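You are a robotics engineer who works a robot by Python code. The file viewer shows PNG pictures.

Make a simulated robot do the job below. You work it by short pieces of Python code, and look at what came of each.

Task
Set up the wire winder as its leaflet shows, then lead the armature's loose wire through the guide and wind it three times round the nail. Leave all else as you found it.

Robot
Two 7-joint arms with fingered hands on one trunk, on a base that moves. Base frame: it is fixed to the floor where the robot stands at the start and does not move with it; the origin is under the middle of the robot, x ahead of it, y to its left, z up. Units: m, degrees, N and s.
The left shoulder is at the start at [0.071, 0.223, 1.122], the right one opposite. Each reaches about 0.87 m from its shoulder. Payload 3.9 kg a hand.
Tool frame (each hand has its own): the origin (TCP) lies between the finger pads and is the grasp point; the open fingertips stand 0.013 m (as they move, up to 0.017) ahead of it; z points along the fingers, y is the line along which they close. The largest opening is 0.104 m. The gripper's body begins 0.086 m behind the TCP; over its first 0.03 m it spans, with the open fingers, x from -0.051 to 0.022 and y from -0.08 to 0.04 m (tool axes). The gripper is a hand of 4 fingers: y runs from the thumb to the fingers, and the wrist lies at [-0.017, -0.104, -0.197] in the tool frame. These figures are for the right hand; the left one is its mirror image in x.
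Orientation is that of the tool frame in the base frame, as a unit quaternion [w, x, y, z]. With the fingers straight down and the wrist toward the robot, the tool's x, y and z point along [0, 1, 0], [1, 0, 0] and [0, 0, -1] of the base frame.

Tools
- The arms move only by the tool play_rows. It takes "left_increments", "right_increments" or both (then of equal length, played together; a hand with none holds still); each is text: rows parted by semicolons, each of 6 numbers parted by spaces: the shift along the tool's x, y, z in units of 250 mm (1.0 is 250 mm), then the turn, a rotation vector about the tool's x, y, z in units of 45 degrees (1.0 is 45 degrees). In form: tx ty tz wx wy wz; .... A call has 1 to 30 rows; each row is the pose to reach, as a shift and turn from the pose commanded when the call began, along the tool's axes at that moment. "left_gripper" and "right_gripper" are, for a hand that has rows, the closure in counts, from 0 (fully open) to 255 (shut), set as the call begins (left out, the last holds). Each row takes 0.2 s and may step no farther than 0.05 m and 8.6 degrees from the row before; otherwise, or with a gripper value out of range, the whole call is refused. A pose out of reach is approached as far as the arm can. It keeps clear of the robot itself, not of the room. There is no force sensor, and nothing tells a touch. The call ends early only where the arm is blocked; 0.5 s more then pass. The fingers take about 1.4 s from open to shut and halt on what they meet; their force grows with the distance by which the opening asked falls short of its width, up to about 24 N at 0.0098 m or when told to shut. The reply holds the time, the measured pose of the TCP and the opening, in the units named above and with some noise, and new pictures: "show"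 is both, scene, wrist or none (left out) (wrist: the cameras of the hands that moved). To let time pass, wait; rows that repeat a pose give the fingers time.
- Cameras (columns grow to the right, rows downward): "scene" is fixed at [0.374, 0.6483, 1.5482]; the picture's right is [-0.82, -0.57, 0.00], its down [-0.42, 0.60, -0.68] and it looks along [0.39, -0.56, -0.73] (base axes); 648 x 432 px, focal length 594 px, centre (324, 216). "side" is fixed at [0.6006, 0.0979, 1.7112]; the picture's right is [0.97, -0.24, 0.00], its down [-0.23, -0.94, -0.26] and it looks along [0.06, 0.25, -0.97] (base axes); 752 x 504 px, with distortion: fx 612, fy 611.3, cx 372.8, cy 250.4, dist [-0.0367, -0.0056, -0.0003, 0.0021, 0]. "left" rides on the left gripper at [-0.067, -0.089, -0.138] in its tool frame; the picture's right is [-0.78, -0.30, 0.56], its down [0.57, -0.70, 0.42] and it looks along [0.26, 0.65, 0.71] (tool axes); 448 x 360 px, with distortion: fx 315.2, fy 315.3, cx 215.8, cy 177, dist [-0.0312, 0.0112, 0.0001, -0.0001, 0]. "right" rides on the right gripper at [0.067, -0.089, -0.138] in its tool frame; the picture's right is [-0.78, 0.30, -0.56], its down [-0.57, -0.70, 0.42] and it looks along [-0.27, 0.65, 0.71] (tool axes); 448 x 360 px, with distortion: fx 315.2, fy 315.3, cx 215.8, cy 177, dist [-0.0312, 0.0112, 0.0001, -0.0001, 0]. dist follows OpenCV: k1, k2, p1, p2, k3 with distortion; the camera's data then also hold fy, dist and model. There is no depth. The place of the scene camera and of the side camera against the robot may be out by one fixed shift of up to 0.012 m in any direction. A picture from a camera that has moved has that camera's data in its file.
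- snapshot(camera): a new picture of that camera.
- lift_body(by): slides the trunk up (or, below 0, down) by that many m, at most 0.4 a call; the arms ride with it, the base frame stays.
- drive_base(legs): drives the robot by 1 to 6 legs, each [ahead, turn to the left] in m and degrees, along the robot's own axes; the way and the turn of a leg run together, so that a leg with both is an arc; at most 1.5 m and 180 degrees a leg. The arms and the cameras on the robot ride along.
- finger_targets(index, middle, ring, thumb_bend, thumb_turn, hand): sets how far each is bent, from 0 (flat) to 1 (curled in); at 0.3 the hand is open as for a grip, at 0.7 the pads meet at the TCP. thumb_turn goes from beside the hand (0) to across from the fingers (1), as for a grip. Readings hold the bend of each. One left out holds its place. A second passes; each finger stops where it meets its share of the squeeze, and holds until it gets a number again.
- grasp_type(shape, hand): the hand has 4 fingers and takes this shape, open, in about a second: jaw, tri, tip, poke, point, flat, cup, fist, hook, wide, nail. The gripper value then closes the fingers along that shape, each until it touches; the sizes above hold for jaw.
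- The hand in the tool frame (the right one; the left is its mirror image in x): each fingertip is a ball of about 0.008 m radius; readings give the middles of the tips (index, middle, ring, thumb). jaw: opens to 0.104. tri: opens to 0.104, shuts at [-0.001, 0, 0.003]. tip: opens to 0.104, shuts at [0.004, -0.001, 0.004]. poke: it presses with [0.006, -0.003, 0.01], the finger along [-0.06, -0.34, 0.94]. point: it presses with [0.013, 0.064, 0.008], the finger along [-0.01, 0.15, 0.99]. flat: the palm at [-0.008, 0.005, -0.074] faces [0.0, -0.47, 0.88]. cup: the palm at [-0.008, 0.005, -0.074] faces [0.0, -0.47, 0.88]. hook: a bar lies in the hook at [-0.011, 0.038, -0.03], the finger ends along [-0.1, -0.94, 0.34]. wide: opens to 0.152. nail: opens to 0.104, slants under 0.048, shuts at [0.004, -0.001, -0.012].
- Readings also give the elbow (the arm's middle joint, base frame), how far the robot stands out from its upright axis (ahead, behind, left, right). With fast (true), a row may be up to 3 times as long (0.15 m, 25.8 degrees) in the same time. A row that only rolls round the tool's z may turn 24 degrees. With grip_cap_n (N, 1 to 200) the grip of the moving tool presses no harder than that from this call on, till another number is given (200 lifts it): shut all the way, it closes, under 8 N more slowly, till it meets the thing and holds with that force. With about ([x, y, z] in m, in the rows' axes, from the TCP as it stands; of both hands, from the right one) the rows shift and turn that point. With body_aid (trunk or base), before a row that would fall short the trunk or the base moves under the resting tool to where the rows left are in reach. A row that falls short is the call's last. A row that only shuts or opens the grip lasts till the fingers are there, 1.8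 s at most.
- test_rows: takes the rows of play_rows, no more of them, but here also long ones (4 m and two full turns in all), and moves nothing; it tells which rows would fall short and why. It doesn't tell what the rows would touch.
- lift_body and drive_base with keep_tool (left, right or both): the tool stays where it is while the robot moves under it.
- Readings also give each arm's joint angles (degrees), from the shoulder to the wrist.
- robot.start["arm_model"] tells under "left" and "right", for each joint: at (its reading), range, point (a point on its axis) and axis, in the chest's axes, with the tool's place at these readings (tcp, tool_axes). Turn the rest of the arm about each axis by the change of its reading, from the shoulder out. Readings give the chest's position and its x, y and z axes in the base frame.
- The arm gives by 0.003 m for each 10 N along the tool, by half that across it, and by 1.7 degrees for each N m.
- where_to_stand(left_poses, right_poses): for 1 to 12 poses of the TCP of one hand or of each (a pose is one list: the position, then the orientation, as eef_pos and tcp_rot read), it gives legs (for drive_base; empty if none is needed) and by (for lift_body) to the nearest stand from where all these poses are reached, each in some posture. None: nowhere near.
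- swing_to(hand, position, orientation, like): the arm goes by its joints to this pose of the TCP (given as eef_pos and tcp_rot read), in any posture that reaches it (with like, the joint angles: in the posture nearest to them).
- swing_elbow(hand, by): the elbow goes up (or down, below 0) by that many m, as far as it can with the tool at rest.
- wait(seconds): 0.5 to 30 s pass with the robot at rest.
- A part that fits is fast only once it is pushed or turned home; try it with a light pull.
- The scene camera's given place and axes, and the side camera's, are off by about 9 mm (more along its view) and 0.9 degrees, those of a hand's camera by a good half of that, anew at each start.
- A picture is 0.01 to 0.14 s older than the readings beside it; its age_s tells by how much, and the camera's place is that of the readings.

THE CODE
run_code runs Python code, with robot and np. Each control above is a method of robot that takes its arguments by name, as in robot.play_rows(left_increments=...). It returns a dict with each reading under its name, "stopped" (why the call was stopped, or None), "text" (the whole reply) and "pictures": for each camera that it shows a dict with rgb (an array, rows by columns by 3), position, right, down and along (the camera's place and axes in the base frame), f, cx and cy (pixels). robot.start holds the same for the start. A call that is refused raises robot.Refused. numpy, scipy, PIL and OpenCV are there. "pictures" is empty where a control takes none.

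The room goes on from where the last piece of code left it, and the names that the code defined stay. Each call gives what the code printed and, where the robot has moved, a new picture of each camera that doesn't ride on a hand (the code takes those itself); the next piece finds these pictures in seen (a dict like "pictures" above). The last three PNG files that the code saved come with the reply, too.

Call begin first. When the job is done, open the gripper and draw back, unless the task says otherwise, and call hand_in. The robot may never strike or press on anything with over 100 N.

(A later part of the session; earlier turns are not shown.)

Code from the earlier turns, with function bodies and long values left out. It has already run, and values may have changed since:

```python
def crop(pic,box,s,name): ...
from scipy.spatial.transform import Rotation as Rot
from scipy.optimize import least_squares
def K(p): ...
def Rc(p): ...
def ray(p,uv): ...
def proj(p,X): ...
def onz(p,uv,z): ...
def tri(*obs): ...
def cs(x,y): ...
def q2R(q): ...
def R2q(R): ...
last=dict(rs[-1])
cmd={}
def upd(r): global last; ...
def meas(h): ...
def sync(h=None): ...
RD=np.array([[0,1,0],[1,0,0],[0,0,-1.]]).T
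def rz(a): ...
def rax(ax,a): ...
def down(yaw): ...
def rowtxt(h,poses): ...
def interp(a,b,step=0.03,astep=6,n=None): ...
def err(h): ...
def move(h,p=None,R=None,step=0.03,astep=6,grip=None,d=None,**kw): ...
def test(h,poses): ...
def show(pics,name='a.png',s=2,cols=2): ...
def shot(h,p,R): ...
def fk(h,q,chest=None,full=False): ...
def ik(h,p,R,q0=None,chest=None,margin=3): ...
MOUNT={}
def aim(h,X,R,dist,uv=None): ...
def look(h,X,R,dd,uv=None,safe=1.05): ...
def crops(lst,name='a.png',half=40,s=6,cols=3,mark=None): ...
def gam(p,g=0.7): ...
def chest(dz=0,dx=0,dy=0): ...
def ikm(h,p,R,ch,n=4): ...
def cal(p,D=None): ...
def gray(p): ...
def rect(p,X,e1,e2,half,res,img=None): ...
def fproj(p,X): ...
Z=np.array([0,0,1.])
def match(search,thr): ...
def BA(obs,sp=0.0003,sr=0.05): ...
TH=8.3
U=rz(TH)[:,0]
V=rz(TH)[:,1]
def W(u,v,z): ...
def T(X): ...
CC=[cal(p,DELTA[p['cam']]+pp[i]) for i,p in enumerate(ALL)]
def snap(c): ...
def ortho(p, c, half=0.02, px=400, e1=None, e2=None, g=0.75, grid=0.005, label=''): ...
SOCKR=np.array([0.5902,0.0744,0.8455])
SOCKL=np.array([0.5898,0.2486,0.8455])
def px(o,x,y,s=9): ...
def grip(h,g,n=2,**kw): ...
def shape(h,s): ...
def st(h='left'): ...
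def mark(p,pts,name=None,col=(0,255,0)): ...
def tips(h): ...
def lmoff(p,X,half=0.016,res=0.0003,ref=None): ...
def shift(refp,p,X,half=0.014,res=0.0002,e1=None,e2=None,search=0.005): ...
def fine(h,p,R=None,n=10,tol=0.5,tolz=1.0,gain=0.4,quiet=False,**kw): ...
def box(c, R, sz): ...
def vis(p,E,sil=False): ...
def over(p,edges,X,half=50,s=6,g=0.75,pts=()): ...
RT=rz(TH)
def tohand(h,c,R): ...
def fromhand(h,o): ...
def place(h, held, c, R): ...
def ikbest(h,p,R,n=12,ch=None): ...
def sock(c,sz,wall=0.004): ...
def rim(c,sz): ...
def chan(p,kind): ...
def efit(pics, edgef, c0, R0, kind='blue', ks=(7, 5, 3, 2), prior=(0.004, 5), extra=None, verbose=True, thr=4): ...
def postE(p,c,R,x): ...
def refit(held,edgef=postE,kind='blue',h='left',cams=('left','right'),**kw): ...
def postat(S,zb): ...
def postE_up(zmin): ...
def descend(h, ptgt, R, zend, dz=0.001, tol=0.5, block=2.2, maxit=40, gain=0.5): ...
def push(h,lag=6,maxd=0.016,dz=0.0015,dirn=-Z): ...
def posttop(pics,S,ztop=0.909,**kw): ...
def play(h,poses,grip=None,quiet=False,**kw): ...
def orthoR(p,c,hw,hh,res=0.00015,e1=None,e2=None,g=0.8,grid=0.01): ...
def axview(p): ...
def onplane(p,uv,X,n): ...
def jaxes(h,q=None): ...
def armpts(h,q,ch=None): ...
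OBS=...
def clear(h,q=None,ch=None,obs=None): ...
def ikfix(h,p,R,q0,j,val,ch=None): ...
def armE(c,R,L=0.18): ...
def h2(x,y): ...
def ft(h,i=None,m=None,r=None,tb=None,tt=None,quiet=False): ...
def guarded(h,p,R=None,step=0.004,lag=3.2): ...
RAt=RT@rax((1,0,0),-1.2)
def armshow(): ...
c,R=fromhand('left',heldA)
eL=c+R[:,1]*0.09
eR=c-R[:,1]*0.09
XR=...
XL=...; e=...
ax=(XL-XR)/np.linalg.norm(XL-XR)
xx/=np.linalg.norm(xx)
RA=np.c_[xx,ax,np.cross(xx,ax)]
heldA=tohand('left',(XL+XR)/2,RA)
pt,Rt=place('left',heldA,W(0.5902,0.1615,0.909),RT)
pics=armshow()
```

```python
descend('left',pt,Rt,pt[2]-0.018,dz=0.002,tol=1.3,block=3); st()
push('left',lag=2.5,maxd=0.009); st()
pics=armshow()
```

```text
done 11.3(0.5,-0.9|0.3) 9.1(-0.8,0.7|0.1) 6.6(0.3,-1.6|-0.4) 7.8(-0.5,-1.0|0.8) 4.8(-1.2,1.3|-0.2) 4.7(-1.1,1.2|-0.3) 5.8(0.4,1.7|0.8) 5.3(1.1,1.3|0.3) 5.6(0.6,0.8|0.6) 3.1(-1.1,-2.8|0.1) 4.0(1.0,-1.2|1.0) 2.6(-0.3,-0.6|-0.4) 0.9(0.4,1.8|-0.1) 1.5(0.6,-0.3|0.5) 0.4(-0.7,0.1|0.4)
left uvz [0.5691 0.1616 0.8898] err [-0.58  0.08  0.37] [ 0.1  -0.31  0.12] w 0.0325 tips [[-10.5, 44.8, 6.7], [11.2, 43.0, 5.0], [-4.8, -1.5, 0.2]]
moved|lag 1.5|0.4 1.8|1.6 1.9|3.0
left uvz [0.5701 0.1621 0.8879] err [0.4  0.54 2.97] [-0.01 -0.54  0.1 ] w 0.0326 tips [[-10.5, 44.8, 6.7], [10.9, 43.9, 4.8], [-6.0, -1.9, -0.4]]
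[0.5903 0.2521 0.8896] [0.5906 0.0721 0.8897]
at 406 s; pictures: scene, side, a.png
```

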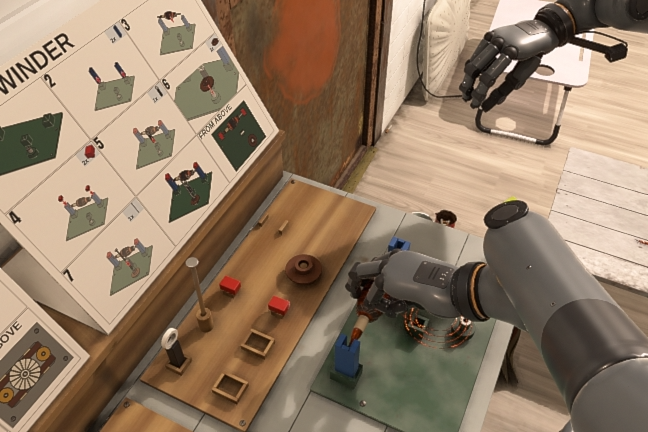

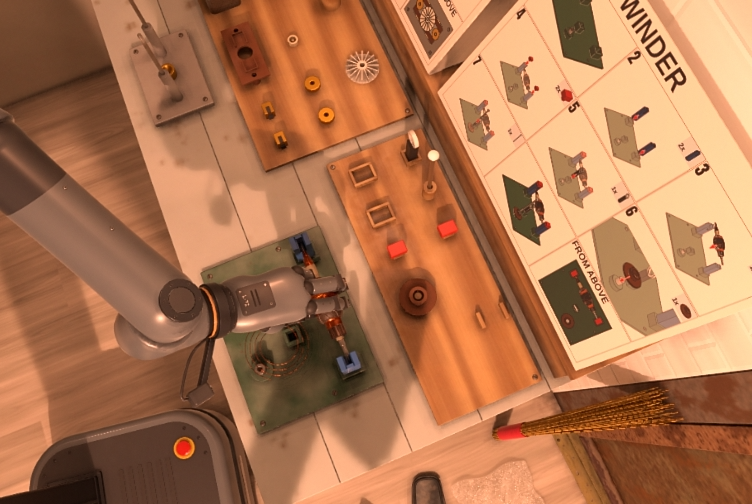

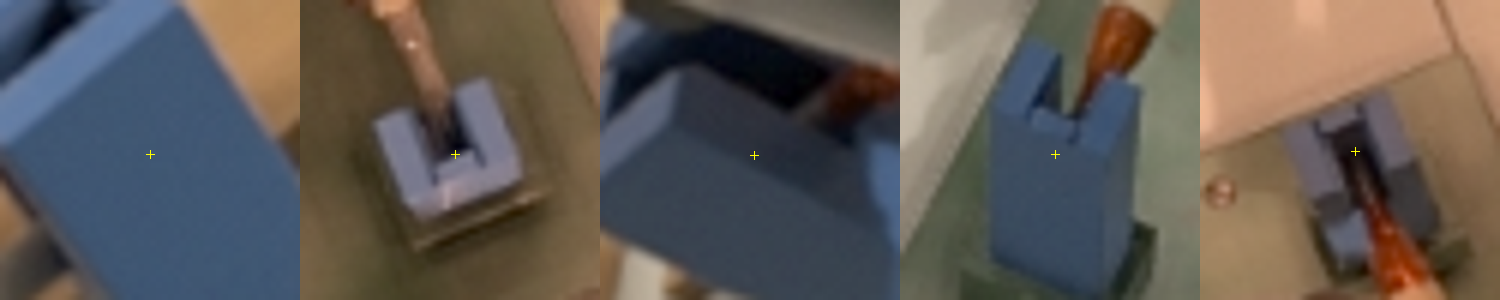

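```python
move('left',d=Z*0.002,quiet=True)
ft('left',0.36,0.36,None,0.62)
move('left',d=-Rt[:,2]*0.05,step=0.008,quiet=True); move('left',W(0.57,0.20,0.98),down(TH)); upd(robot.wait(seconds=1))
move('right',W(0.50,-0.04,0.98),rz(TH+50)@rax((0,1,0),-20)@RD)
pics=[snap(k) for k in('left','right')]; show(pics,s=2)
```

```text
[0.36, 0.36, 0.95, 0.5, 1.0] [[-11.3, 50.8, 3.3], [11.3, 52.1, 3.2], [-0.1, -19.2, 3.0]]
left uvz [0.5695 0.2002 0.9801] err mm [-0.5  0.2  0.1] deg [-0.  -0.3 -0.1] w 0.0566
right uvz [ 0.5015 -0.0397  0.9822] err mm [1.5 0.3 2.2] deg [-0.3 -0.3 -0.2] w 0.0219
at 413 s; pictures: scene, side, a.png
```

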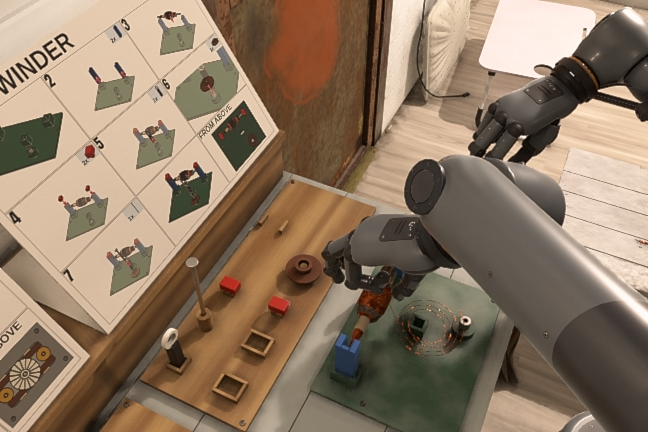

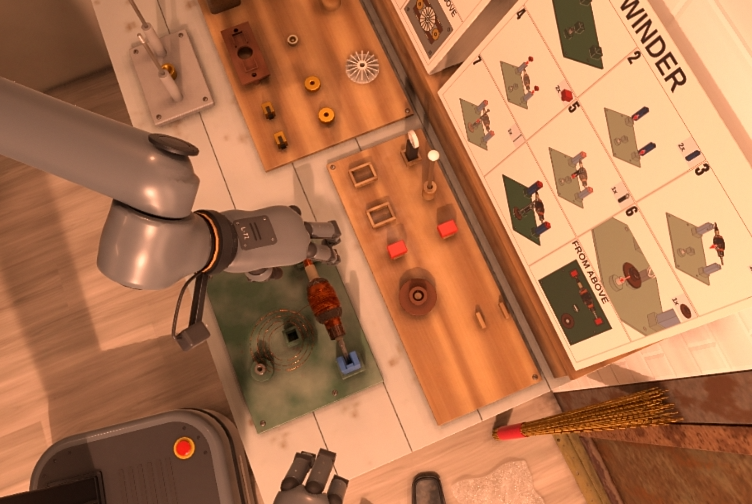

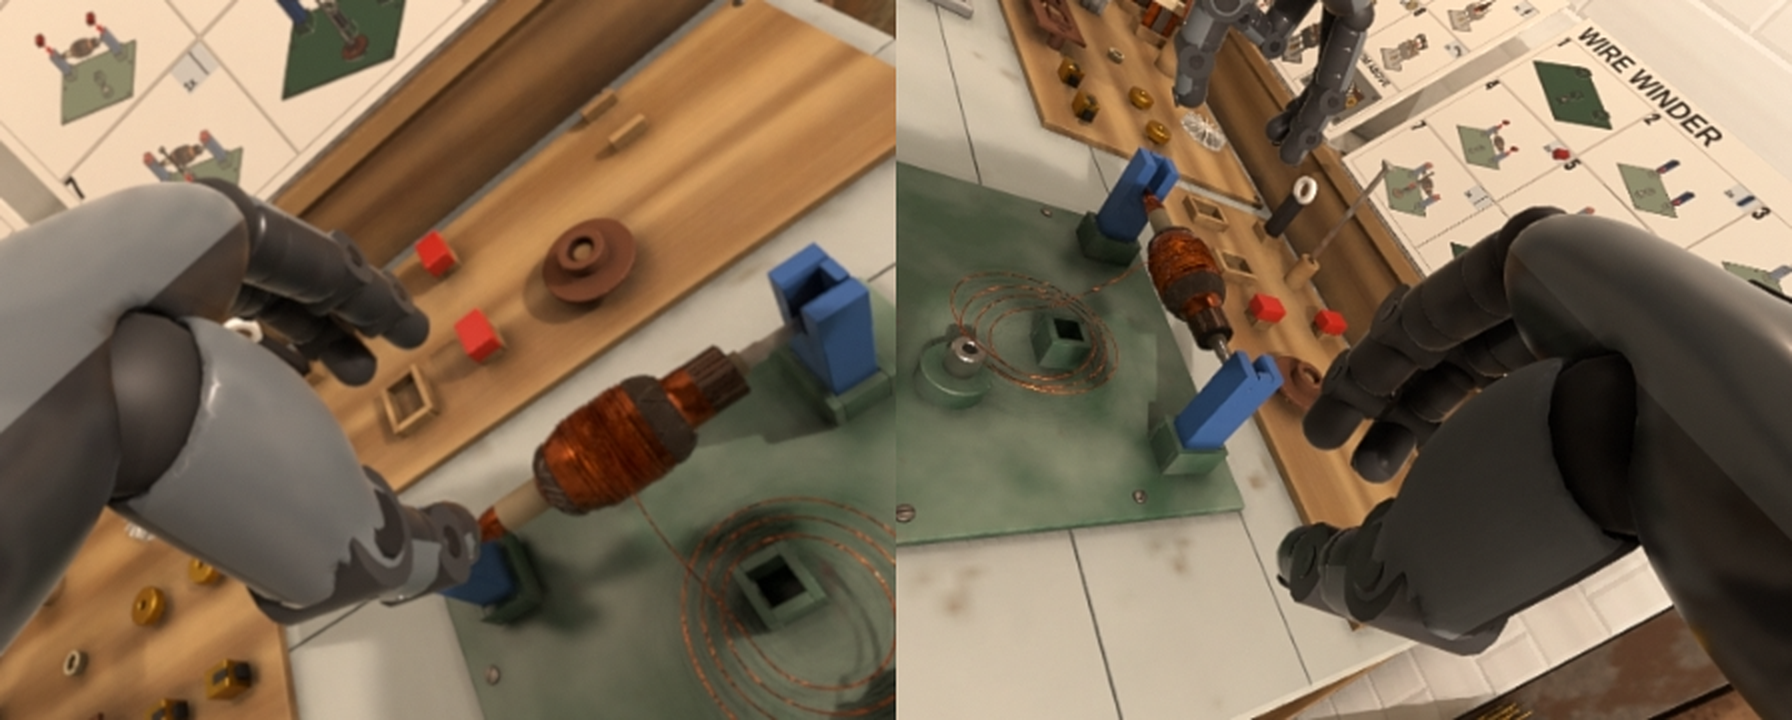

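```python
OBS.append(((0.57,0.07,0.86),(0.61,0.25,0.91)))
CAPF=W(0.7961,0.2014,0.847);CAPN=W(0.7159,0.2015,0.847)
Rg=rz(TH)@rax((0,1,0),-8)@RD
ft('left',0.49,0.49,None,0.68)
pg=CAPF-Z*0.0055-Rg@np.array([0.0005,0.0115,0.003])
q,e=ik('left',pg,Rg); print(q.round(0),e,clear('left',q))
move('left',pg-Rg[:,2]*0.13-U*0.03,Rg,quiet=True); K1=snap('left')
fine('left',pg-Rg[:,2]*0.05,Rg,step=0.012,tol=0.8,n=4); K2=snap('left'); print(last['left_joint angles'],clear('left'))
CSZ=(0.0255,0.0175,0.011)
show([over(p,[vis(p,box(X-Z*0.0055,RT,CSZ))],X,half=h,s=s) for p,X,h,s in[(K2,CAPF,40,6),(K2,CAPN,40,6),(CC[18],CAPN,24,10),(snap('right'),CAPN,24,10)]],s=1,cols=4)
```

```text
[0.48, 0.49, 0.95, 0.68, 1.0] [[-10.4, 36.1, 4.3], [11.2, 35.9, 3.5], [-1.2, -10.9, 3.4]]
[  76.   60.  -92.   60. -106.   30. -138.] 0.000463606531519709 0.059756350143122514
left uvz [0.7774 0.2015 0.8924] off [0.1 0.6 0. ] [-0.24  0.05 -0.19] w 0.0323 it 3
[80.7, 64.7, -93.2, 65.6, -103.0, 33.9, -139.4] 0.09522202362794085
at 420 s; pictures: scene, side, a.png
```

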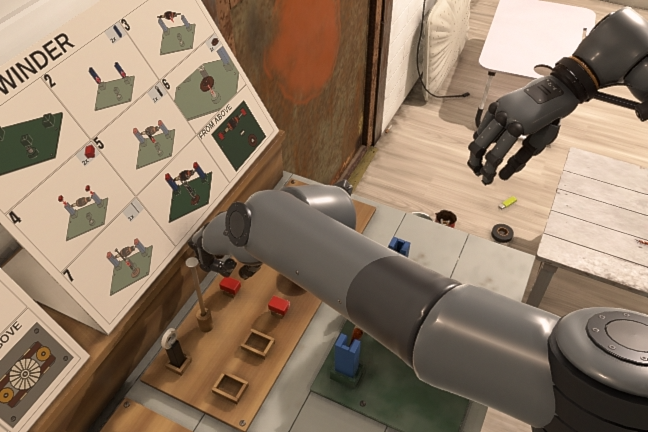

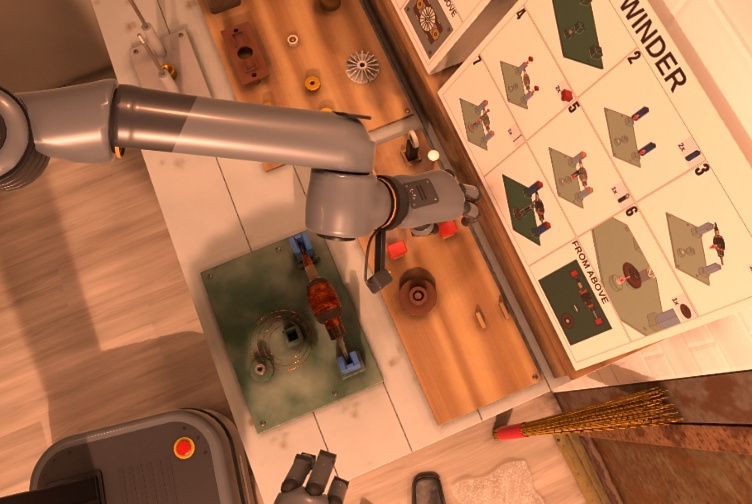

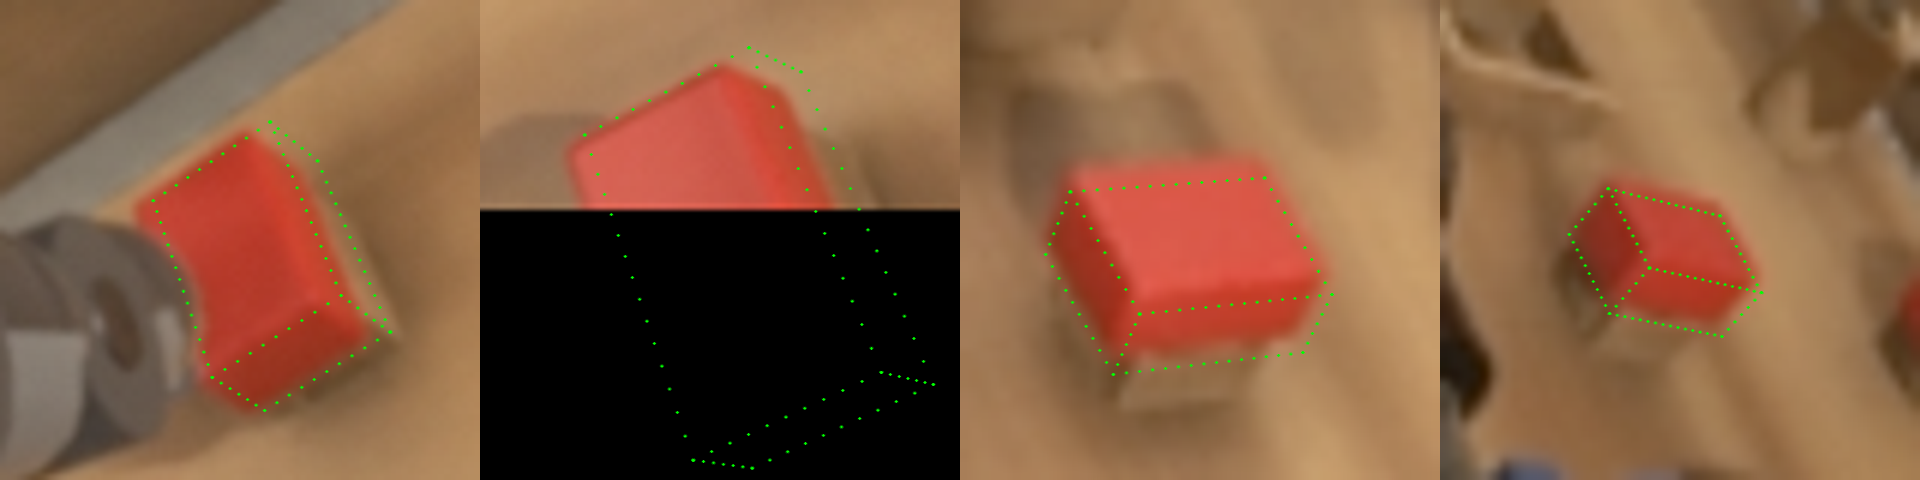

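```python
def capE(p,c,R,x): return vis(p,box(c,R,np.array(CSZ)+(x if len(x) else 0)),True)
pr=snap('right')
cF,RF,ex=efit([K1,K2,CC[8],CC[13],CC[18],CC[14],CC[1]],capE,CAPF-Z*0.0045,RT,'red',ks=(5,3,2),extra=[.001,.001,.002]); print(T(cF))
cN,RN,ex=efit([K1,pr,CC[8],CC[13],CC[18],CC[14],CC[1]],capE,CAPN-Z*0.0045,RT,'red',ks=(5,3,2),extra=[.001,.001,.002]); print(T(cN))
show([over(p,[vis(p,box(X,R,np.array(CSZ)+ex))],X,half=h,s=s) for p,X,R,h,s in[(K2,cF,RF,36,5),(CC[14],cF,RF,18,10),(CC[18],cN,RN,20,9),(pr,cN,RN,18,10)]],s=1,cols=4)
```

```text
fit n 266 med px 0.32 out 0.13 d [-1.4  0.9  2.9] tilt uvz [-1.3  0.3  0.2] extra [-1.2 -0.8  1.1]
[0.7947 0.2023 0.8454]
fit n 292 med px 0.29 out 0.18 d [-0.7  0.3  2.5] tilt uvz [-2.8  0.2  0.1] extra [-1.  -0.8  1.6]
[0.7152 0.2018 0.845 ]
at 420 s; pictures: a.png
```

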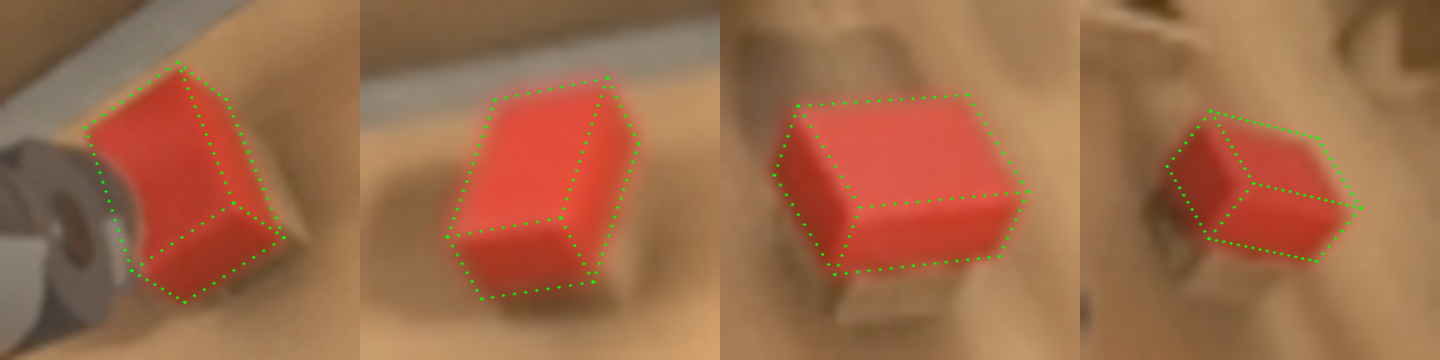

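```python
CSZ=(0.0247,0.017,0.012)
cF=W(0.7947,0.2023,0.8452); cN=W(0.7152,0.2019,0.8452)
pg=cF-Rg@np.array([0.0005,0.0125,0.0035])
fine('left',pg-Rg[:,2]*0.03,Rg,step=0.006,tol=0.6,n=5)
ok=guarded('left',pg,Rg); 
fine('left',pg,Rg,tol=0.5,n=6)
ft('left',0.62,0.62,None,0.85); st()
heldC=tohand('left',cF,RT); s1=snap('left')
move('left',d=Z*0.015-U*0.0005,step=0.003,quiet=True); move('left',d=Z*0.03-U*0.012,step=0.008); st()
heldC,pics,c,R=refit(heldC,capE,'red',cams=('left','scene'),ks=(4,3,2))
show([over(s1,[vis(s1,box(cF,RT,CSZ))],cF,half=45,s=5)]+[over(p,[vis(p,box(c,R,CSZ))],c,half=h,s=s) for p,h,s in zip(pics,(45,25),(5,9))],s=1,cols=3)
```

```text
left uvz [0.7775 0.202  0.8757] off [-0.2  0.2 -0.9] [0.07 0.03 0.08] w 0.0323 it 4
left uvz [0.7818 0.2022 0.8468] off [-0.1  0.4 -0.1] [ 0.22 -0.31 -0.07] w 0.0323 it 5
[0.44, 0.53, 0.95, 0.8, 1.0] [[-9.9, 39.5, 5.8], [11.1, 29.0, 6.4], [-4.5, 3.3, -4.4]]
left uvz [0.7796 0.2037 0.8467] err [-2.13  2.18  1.52] [ 0.62 -0.27 -0.03] w 0.0228 tips [[-9.9, 39.5, 5.8], [11.1, 29.0, 6.4], [-4.5, 3.3, -4.4]]
left uvz [0.7692 0.202  0.893 ] err mm [0.  0.5 2.8] deg [ 0.1 -0.6 -0.1] w 0.0139
left uvz [0.7692 0.202  0.893 ] err [0.01 0.46 2.82] [ 0.11 -0.56 -0.06] w 0.0139 tips [[-9.9, 37.8, 6.2], [11.2, 31.1, 6.8], [-9.0, 14.5, -11.7]]
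fit n 6 med px 0.06 out 0.0 d [6.9 4.8 0.2] tilt uvz [-0.7 -0.9 -0.7] extra []
at 434 s; pictures: scene, side, a.png
```

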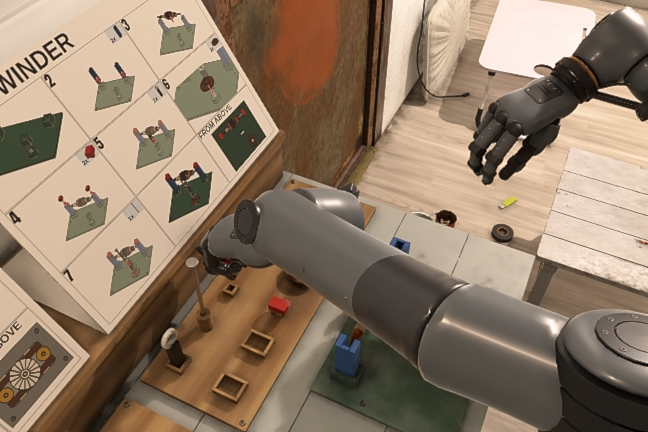

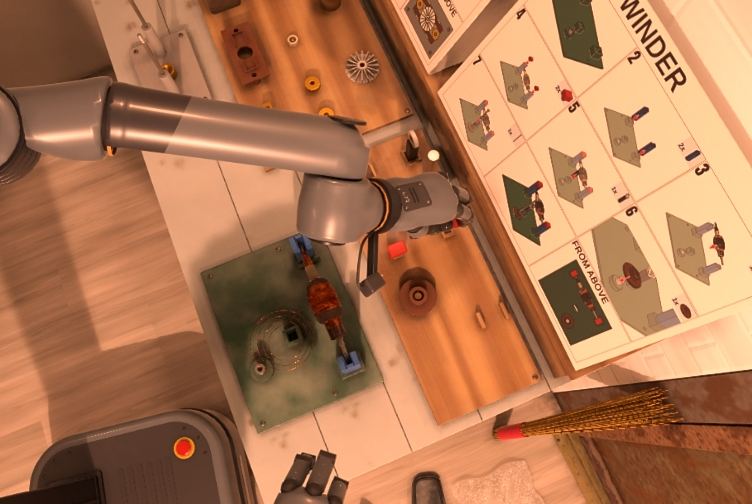

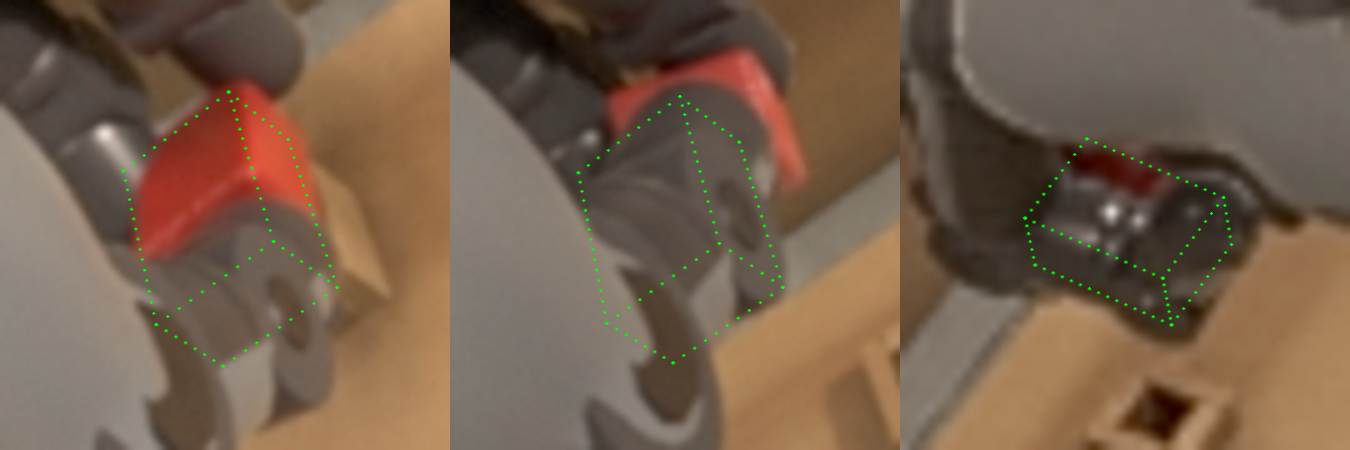

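```python
move('right',W(0.55,-0.14,1.0),rz(TH+45)@rax((0,1,0),-25)@RD,quiet=True)
move('left',W(0.745,0.20,0.90),step=0.008,quiet=True)
move('left',W(0.72,0.04,0.90),step=0.01); st(); print(clear('left'))
p,R=meas('left'); X=p+R@np.array([-0.005,0.024,-0.003])
Rs=rz(TH+50)@rax((0,1,0),-25)@RD
ps=aim('right',X,Rs,0.27,(120,150)); print(T(ps),T(ps+Rs@MOUNT['right'][0]),ik('right',ps,Rs))
move('right',ps,Rs)
pics=[snap(k) for k in('left','right','side','scene')]
show([over(p,[],X,half=h,s=s) for p,h,s in zip(pics,(45,45,25,25),(5,5,9,9))],s=1,cols=4)
```

```text
left uvz [0.7193 0.039  0.901 ] err mm [-0.7 -1.   1. ] deg [-0.  -0.4 -0.1] w 0.0138
left uvz [0.7193 0.039  0.901 ] err [-0.74 -1.02  1.  ] [-0.04 -0.39 -0.07] w 0.0138 tips [[-10.3, 37.7, 5.8], [11.2, 31.1, 6.8], [-9.0, 14.5, -11.7]]
0.092227258301844
[ 0.737  -0.0858  0.9508] [ 0.5946 -0.1503  1.038 ] (array([ 65.7996,  34.7716, -52.9767,  70.852 ,  92.9702, -36.8264, -25.7636]), np.float64(0.002385440498970631))
right uvz [ 0.7379 -0.0857  0.9538] err mm [0.9 0.1 3. ] deg [-0.1 -0.2 -0.1] w 0.0219
at 443 s; pictures: scene, side, a.png
```

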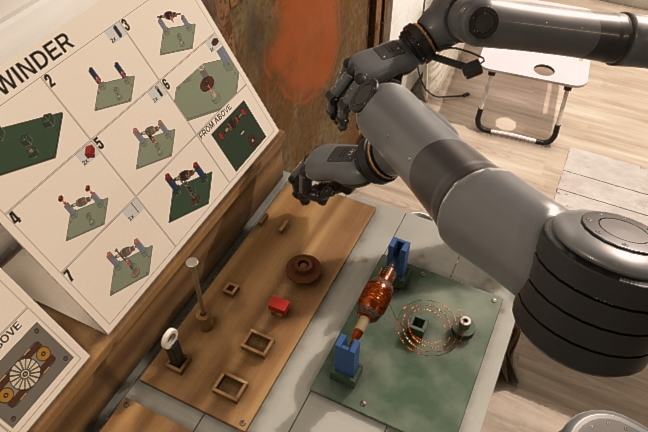

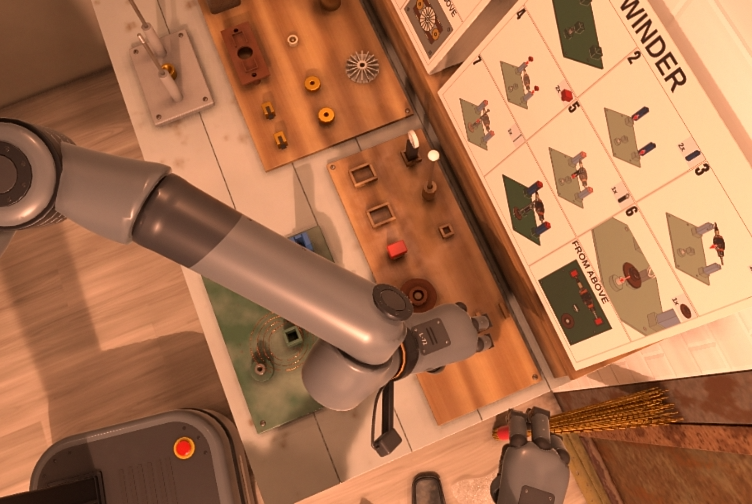

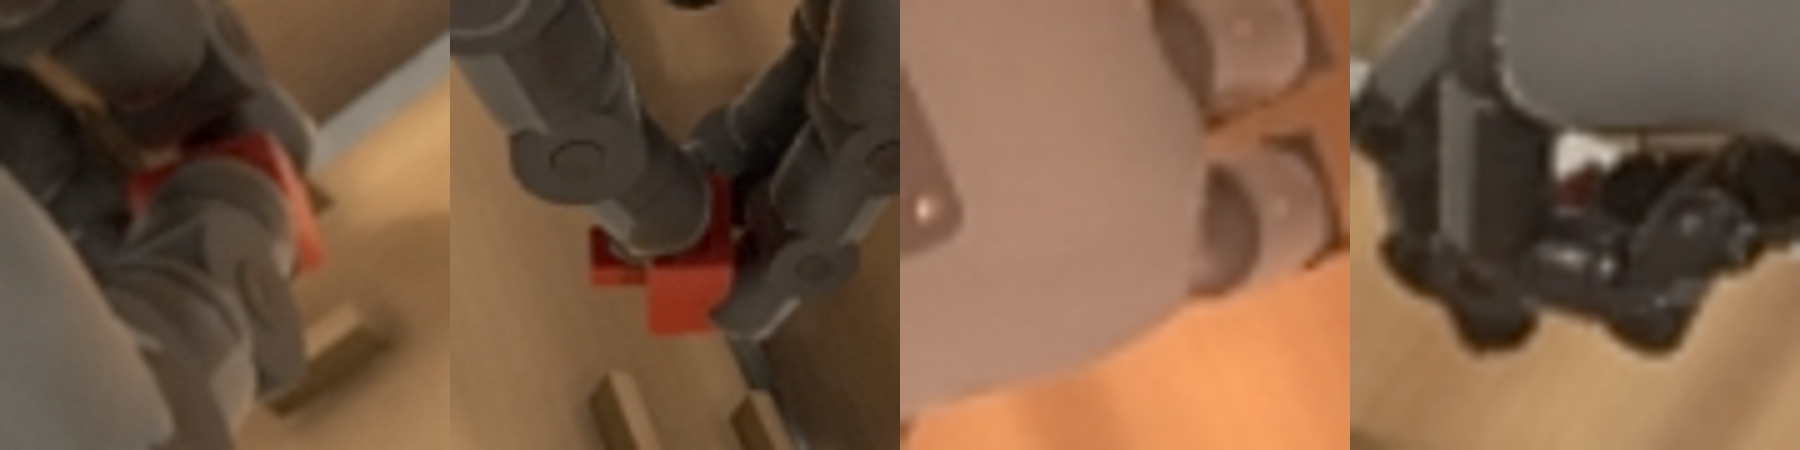

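```python
def upview(p,X,half=0.025,px_=450,g=0.6,grid=0.005):
    d=X-p['position']; d/=np.linalg.norm(d); e1=np.cross(d,Z); e1/=np.linalg.norm(e1); e2=np.cross(d,e1)
    print('view dir',T(d),end=' '); return ortho(p,X,half,px_,e1,e2,g,grid)
v1=pics[1]
Rs2=rz(TH+62)@rax((0,1,0),-48)@RD
move('left',d=Z*0.04,quiet=True); p,R=meas('left'); X=p+R@np.array([-0.005,0.024,-0.003])
ps=aim('right',X,Rs2,0.27,(120,150)); print(T(ps),T(ps+Rs2@MOUNT['right'][0]),ik('right',ps,Rs2))
move('right',ps,Rs2); print(clear('right'))
v2=snap('right'); v3=snap('left')
show([upview(v1,X-Z*0.04),upview(v2,X),upview(v3,X)],s=1,cols=3)
```

```text
[ 0.7584 -0.0917  0.9501] [ 0.6219 -0.2045  0.9754] (array([ 63.6866,  15.0814, -12.0937,  35.5369, 107.99  , -60.1915, -80.5141]), np.float64(0.0015445825190435662))
right uvz [ 0.7603 -0.0921  0.9524] err mm [ 1.8 -0.5  2.3] deg [-0.1 -0.3 -0.6] w 0.0219
0.15752676720110007
view dir [ 0.5477  0.6707 -0.5002] view dir [ 0.4597  0.8786 -0.1293] view dir [ 0.71    0.3346 -0.6197]
at 445 s; pictures: scene, side, a.png
```

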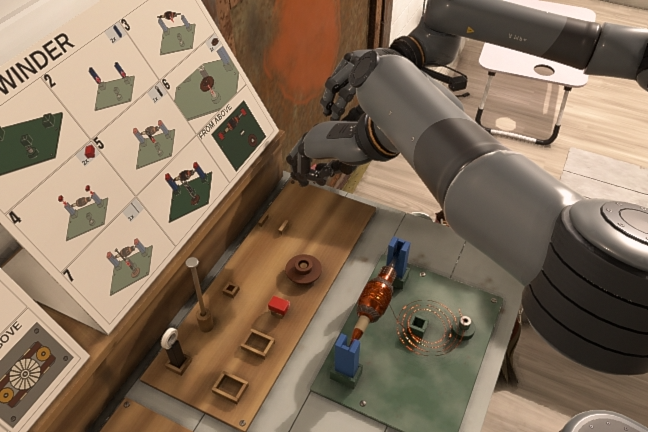

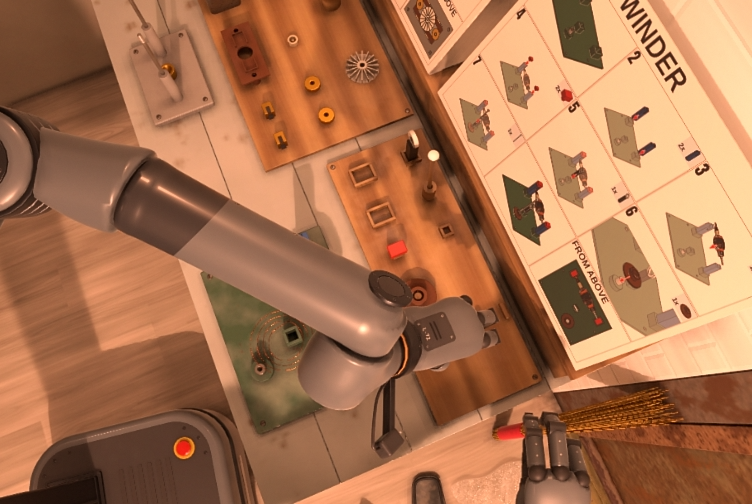

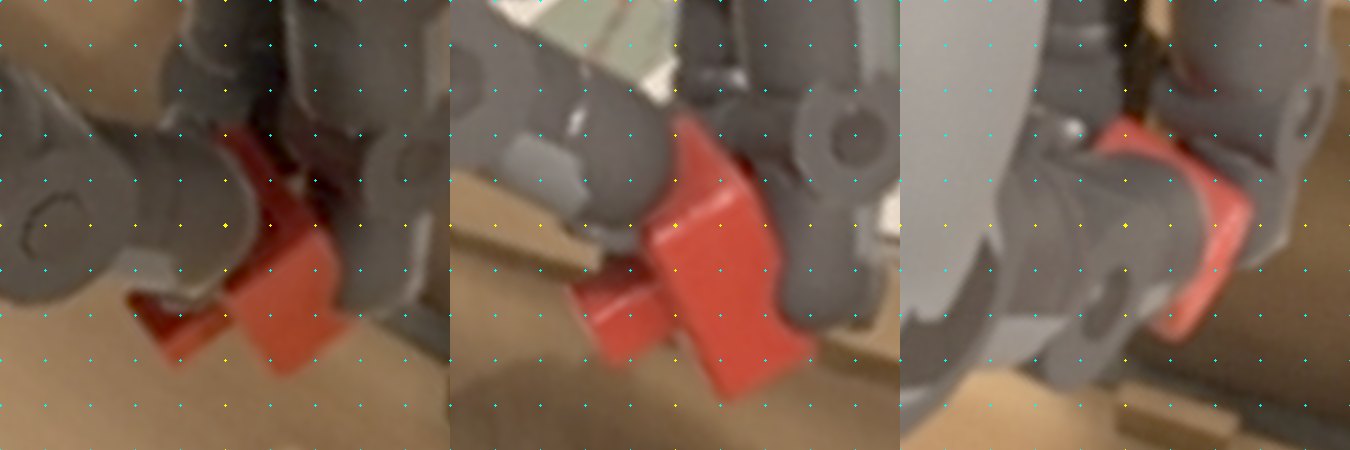

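```python
sD=snap('side'); sS=snap('scene')
show([ortho(p,W(0.7947,0.2023,0.838),px=300,half=0.015) for p in (sD,sS,v2,v1)],s=1,cols=4,name='b.png')
def upray(p,X,x,y,half=0.025,n=450):
    d=X-p['position']; d/=np.linalg.norm(d); e1=np.cross(d,Z); e1/=np.linalg.norm(e1); e2=np.cross(d,e1)
    return proj(p,X+e1*(x-n/2)*2*half/n+e2*(y-n/2)*2*half/n)
hx,hy,hz=np.array(CSZ)/2
# corners: (cap coords, picture, X, x, y)
cor=[((-hx,-hy,-hz),v2,X,645-450,232),((-hx,-hy,hz),v2,X,745-450,180),((hx,-hy,-hz),v2,X,730-450,402),((hx,-hy,hz),v2,X,820-450,352),((-hx,hy,hz),v2,X,685-450,115),
     ((-hx,-hy,hz),v3,X,1253-900,205),((-hx,hy,hz),v3,X,1125-900,118),((hx,-hy,-hz),v1,X-Z*0.04,282,378),((-hx,-hy,hz),v1,X-Z*0.04,325,228),((-hx,-hy,-hz),v1,X-Z*0.04,225,292)]
def f(x):
    R=Rot.from_rotvec(x[3:]).as_matrix()@RT; r=[]
    for cc,p,Xc,a,b in cor: r.append(proj(p,x[:3]+R@np.array(cc)+(Xc-X))-upray(p,Xc,a,b))
    return np.concatenate(r)
s=least_squares(f,np.r_[X,V*1.0],loss='soft_l1'); print(np.round(s.fun,1)); cC=s.x[:3]; RC=Rot.from_rotvec(s.x[3:]).as_matrix()@RT
print(T(cC),np.degrees(T(s.x[3:]))); print(T(RC.T))
TG=dict(sz=(0.0085,0.010,0.010),off=-0.003)
def capB(c,R): return box(c,R,CSZ),box(c+R@np.array([0,TG['off'],-CSZ[2]/2-TG['sz'][2]/2]),R,TG['sz'])
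def capO(p,c,R,half=28,s=9): return over(p,[vis(p,b) for b in capB(c,R)],c,half=half,s=s)
show([capO(v1,cC-Z*0.04,RC),capO(v2,cC,RC),capO(v3,cC,RC,36,7)],s=1,cols=3)
```

```text
[ 0.1  0.5  0.3  0.1 -0.2 -0.2  0.5 -0.3  0.6  0.2  0.6  0.4  0.2  0.4 -0.3  0.2 -0.3 -1.   0.5 -0.3]
[0.7465 0.0327 0.9438] [20.7298 58.5198  5.1944]
[[ 0.5241  0.2411 -0.8168]
 [ 0.0934  0.937   0.3365]
 [ 0.8465 -0.2527  0.4686]]
at 445 s; pictures: b.png, a.png
```

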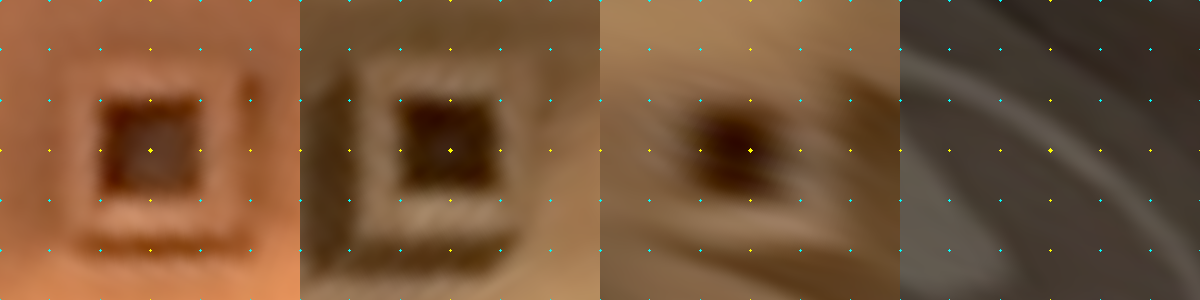

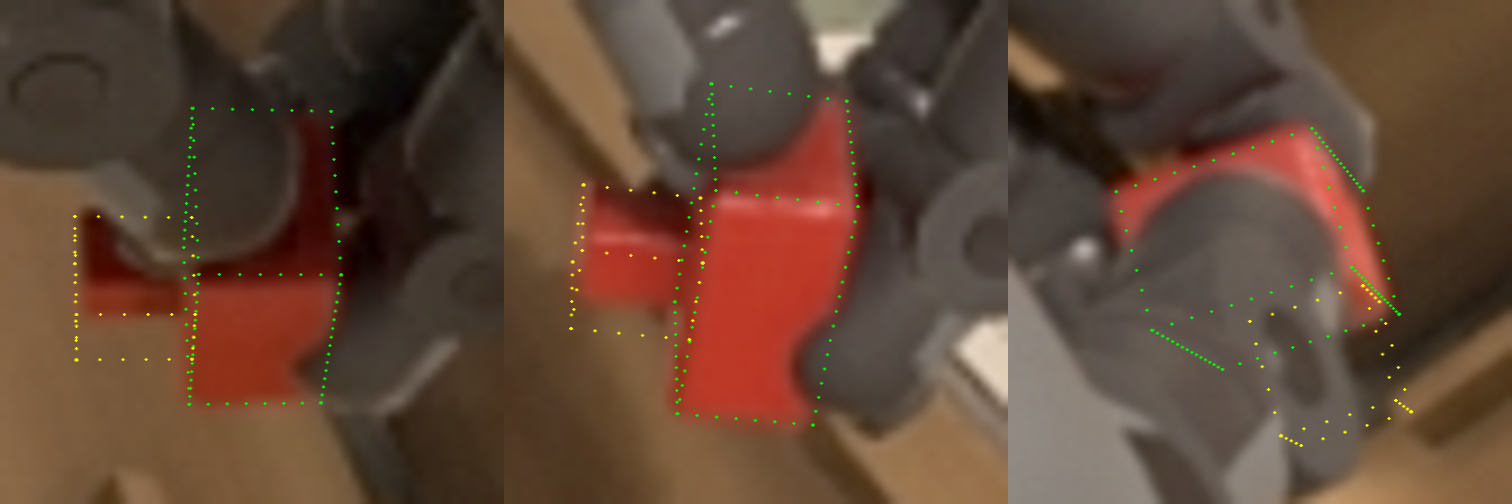

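```python
TG=dict(sz=(0.0082,0.0082,0.009),off=0)
heldC=tohand('left',cC,RC)
for nm,S in (('L',SOCKL),('R',SOCKR)):
    pt,Rt=place('left',heldC,W(S[0],S[1],0.9075+0.006),RT); print(nm,T(pt)); print(T(Rt.T))
    print('wrist',T(pt+Rt@np.array([0.017,-0.104,-0.197])),'cam',T(pt+Rt@MOUNT['left'][0]),'thumb base',T(pt+Rt@np.array([0,-0.05,-0.07])),'thumb IP',T(pt+Rt@np.array([-0.005,-0.012,-0.025])),'ring',T(pt+Rt@np.array([0.033,0.01,-0.045])))
    for m,q in ikbest('left',pt,Rt,n=8): print('  ',round(m),q,round(clear('left',q),3))
print(last['left_joint angles'])
```

```text
L [0.5799 0.252  0.8883]
[[ 0.2433  0.9366 -0.2521]
 [ 0.4031  0.1387  0.9046]
 [ 0.8822 -0.3217 -0.3438]]
wrist [0.3683 0.3169 0.8577] cam [0.4064 0.2225 0.8715] thumb base [0.498  0.2676 0.8671] thumb IP [0.5518 0.2537 0.8873] ring [0.5522 0.2988 0.9045]
   35 [-22.  12.   1. 109.  -3.  18.  32.] -0.04
   35 [-21.  12.   2. 108.  -6.  19.  35.] -0.044
   22 [ -1.  81. -44. 122. 102.  62. -26.] -0.045
   22 [ 15.  86. -63. 122. 106.  70. -24.] -0.046
   12 [-13. -11.  22. 101. -58.  36.  72.] -0.046
   11 [ -23.   37.    5.  104. -153.  -23. -154.] -0.042
   9 [ -22.   43.    1.  102. -140.  -27. -163.] -0.044
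R [0.5801 0.0778 0.8883]
[[ 0.2433  0.9366 -0.2521]
 [ 0.4031  0.1387  0.9046]
 [ 0.8822 -0.3217 -0.3438]]
wrist [0.3685 0.1427 0.8577] cam [0.4066 0.0483 0.8715] thumb base [0.4982 0.0934 0.8671] thumb IP [0.552  0.0795 0.8873] ring [0.5524 0.1246 0.9045]
   24 [-20.   1. -16. 120.  52.   8. -42.] -0.048
   20 [  5.  53. -44. 124. 107.  56. -58.] -0.046
   20 [  9.  56. -48. 124. 108.  59. -57.] -0.049
   20 [ 12.  57. -51. 124. 109.  61. -56.] -0.049
   20 [ 37.  65. -79. 124. 118.  79. -48.] -0.044
   15 [-21.  -8. -15. 112.   2.  12.   1.] -0.044
   13 [-21. -10. -14. 111.  -5.  13.   7.] -0.043
[92.9, 55.5, -93.8, 80.1, -116.6, 51.9, -112.5]
at 445 s; pictures: none, as the robot has not moved
```

```python
move('right',W(0.62,-0.16,1.02),rz(TH+45)@rax((0,1,0),-25)@RD,quiet=True); move('right',W(0.45,-0.2,1.05),quiet=True)
Rlay=RT@rax((0,1,0),47.5); clay=W(0.53,0.335,0.82+0.0132)
pt,Rt=place('left',heldC,clay,Rlay); print(T(pt),T(Rt.T))
q,e=ik('left',pt,Rt); OBS2=[OBS[0],OBS[1],OBS[4],((0.425,-0.07,0.7),(1.0,1.0,0.826)),((0.42,0.44,0.82),(0.56,0.62,0.92))]; print(q.round(0),e,clear('left',q,obs=OBS2))
print('cam',T(pt+Rt@MOUNT['left'][0]),'ring',T(pt+Rt@np.array([0.033,0.01,-0.045])),'wrist',T(pt+Rt@np.array([0.017,-0.104,-0.197])))
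for uv in [(135,35),(185,32),(212,103),(157,125)]: print(T(onz(sD,uv,0.826)))
```

```text
[0.5047 0.3384 0.8235] [[-0.0215  0.9366 -0.3497]
 [ 0.9392  0.1387  0.314 ]
 [ 0.3426 -0.3217 -0.8827]]
[ 108.  123. -144.  119. -161.    6.  -86.] 17.577863360899048 0.01710550258178467
cam [0.3752 0.3089 0.9401] ring [0.498  0.3852 0.8548] wrist [0.3392 0.4033 0.9588]
[0.4611 0.7125 0.826 ]
[0.5402 0.6842 0.826 ]
[0.5404 0.5417 0.826 ]
[0.4471 0.5396 0.826 ]
at 449 s; pictures: scene, side
```

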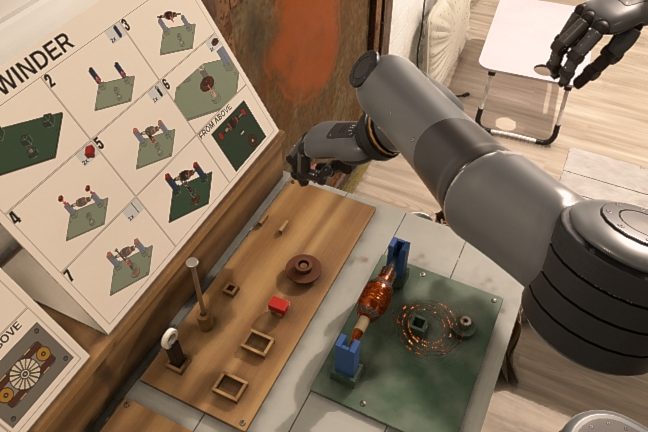

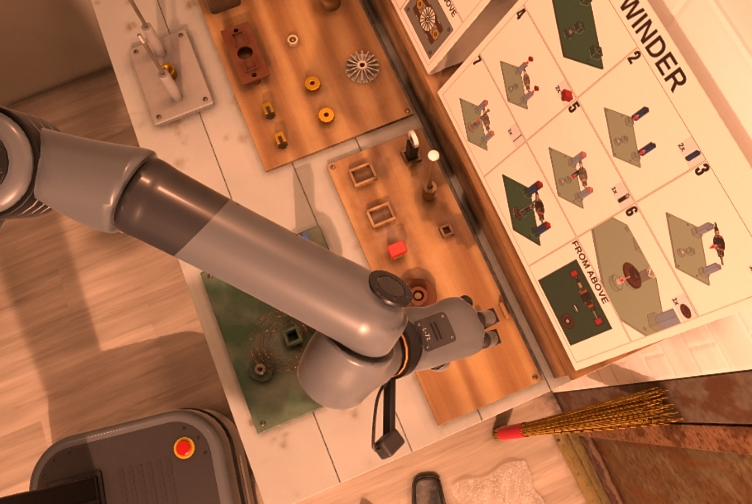

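```python
def lows(Rt):
    c=Rt@heldC[0]; R=Rt@heldC[1]; b,t=capB(c,R)
    zs=sorted({round(e[k][2]*1000,1) for e in b for k in(0,1)})[:2]; zt=sorted({round(e[k][2]*1000,1) for e in t for k in(0,1)})[:2]
    ft_=[round((Rt@np.array(x))[2]*1000-9,1) for x in last['left_fingertips']]
    return zs,zt,ft_
R0=cmd['left'][1]
for pit,rol in [(0,0),(12,0),(12,8),(12,14),(6,10),(6,16)]:
    Rt=rax(U,-rol)@rax(V,-pit)@R0; print(pit,rol,lows(Rt))
for (u,v) in [(0.53,0.335),(0.58,0.335),(0.50,0.25)]:
    for yaw in (0,25):
        Rt=rz(yaw)@rax(U,-10)@rax(V,-10)@R0; pt=W(u,v,0.833)-Rt@heldC[0]
        q,e=ik('left',pt,Rt); print(u,v,yaw,q.round(0),round(e,1),round(clear('left',q,obs=OBS2[:4]),3))
```

```text
0 0 ([np.float64(-13.4), np.float64(-7.9)], [np.float64(-9.3), np.float64(-6.6)], [np.float64(-9.7), np.float64(-11.5), np.float64(43.8), np.float64(4.6)])
12 0 ([np.float64(-7.6), np.float64(-1.6)], [np.float64(-6.0), np.float64(-3.1)], [np.float64(-1.7), np.float64(-5.0), np.float64(39.7), np.float64(6.9)])
12 8 ([np.float64(-6.0), np.float64(-2.3)], [np.float64(-5.0), np.float64(-3.3)], [np.float64(-0.4), np.float64(-6.6), np.float64(35.2), np.float64(8.0)])
12 14 ([np.float64(-4.8), np.float64(-2.9)], [np.float64(-4.3), np.float64(-3.4)], [np.float64(0.6), np.float64(-7.8), np.float64(31.2), np.float64(8.6)])
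6 10 ([np.float64(-8.5), np.float64(-5.5)], [np.float64(-6.5), np.float64(-5.0)], [np.float64(-3.9), np.float64(-10.2), np.float64(36.2), np.float64(7.2)])
6 16 ([np.float64(-7.2), np.float64(-6.0)], [np.float64(-5.7), np.float64(-5.1)], [np.float64(-3.0), np.float64(-11.3), np.float64(32.0), np.float64(7.7)])
0.53 0.335 0 [ 110.  122. -144.  121. -161.   14.  -93.] 9.7 0.089
0.53 0.335 25 [ -29.   34.   21.  128. -161.   55. -139.] 5.4 0.084
0.58 0.335 0 [ -17.  103.  -12.  113. -161.   17.  -85.] 0.0 0.076
0.58 0.335 25 [  -7.   90.  -14.  121. -161.   53.  -80.] 0.9 0.077
0.5 0.25 0 [ -38.   66.   14.  130. -151.   34. -127.] 0.0 0.092
0.5 0.25 25 [  23.   96.  -48.  139. -161.   71.  -65.] 12.8 0.101
at 449 s; pictures: none, as the robot has not moved
```

```python
move('left',d=Z*0.1,step=0.015,quiet=True); move('left',W(0.60,0.28,1.10),step=0.02,quiet=True)
pf,Rf=cmd['left']; q2,e=ik('left',pf,Rf,[60,90,-50,125,65,-65,50]); print(last['left_joint angles'],q2.round(0),e)
r=upd(robot.swing_to(hand='left',position=pf.tolist(),orientation=R2q(Rf),like=[float(x) for x in q2])); sync('left'); print(r['stopped'],last['left_joint angles']); st()
Rt=rax(U,-3)@rax(V,-12)@R0; print(lows(Rt))
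pt=W(0.54,0.335,0.833)-Rt@heldC[0]; q,e=ik('left',pt,Rt); print(q.round(0),e,clear('left',q,obs=OBS2[:4]))
s=snap('left'); c,R=fromhand('left',heldC); show([capO(s,c,R,36,7)],s=1)
```

```text
[97.1, 110.3, -86.5, 108.5, -92.7, 55.1, -147.8] [ 14.  90.   3. 125.  67. -73.  50.] 0.0009593475865010876
Traceback (most recent call last):
  File "code80", line 4, in <module>
    r=upd(robot.swing_to(hand='left',position=pf.tolist(),orientation=R2q(Rf),like=[float(x) for x in q2])); sync('left'); print(r['stopped'],last['left_joint angles']); st()
          ~~~~~~~~~~~~~~^^^^^^^^^^^^^^^^^^^^^^^^^^^^^^^^^^^^^^^^^^^^^^^^^^^^^^^^^^^^^^^^^^^^^^^^^^^^^^^^^^
Refused: it found no way there; nothing moved
at 454 s; pictures: scene, side
```

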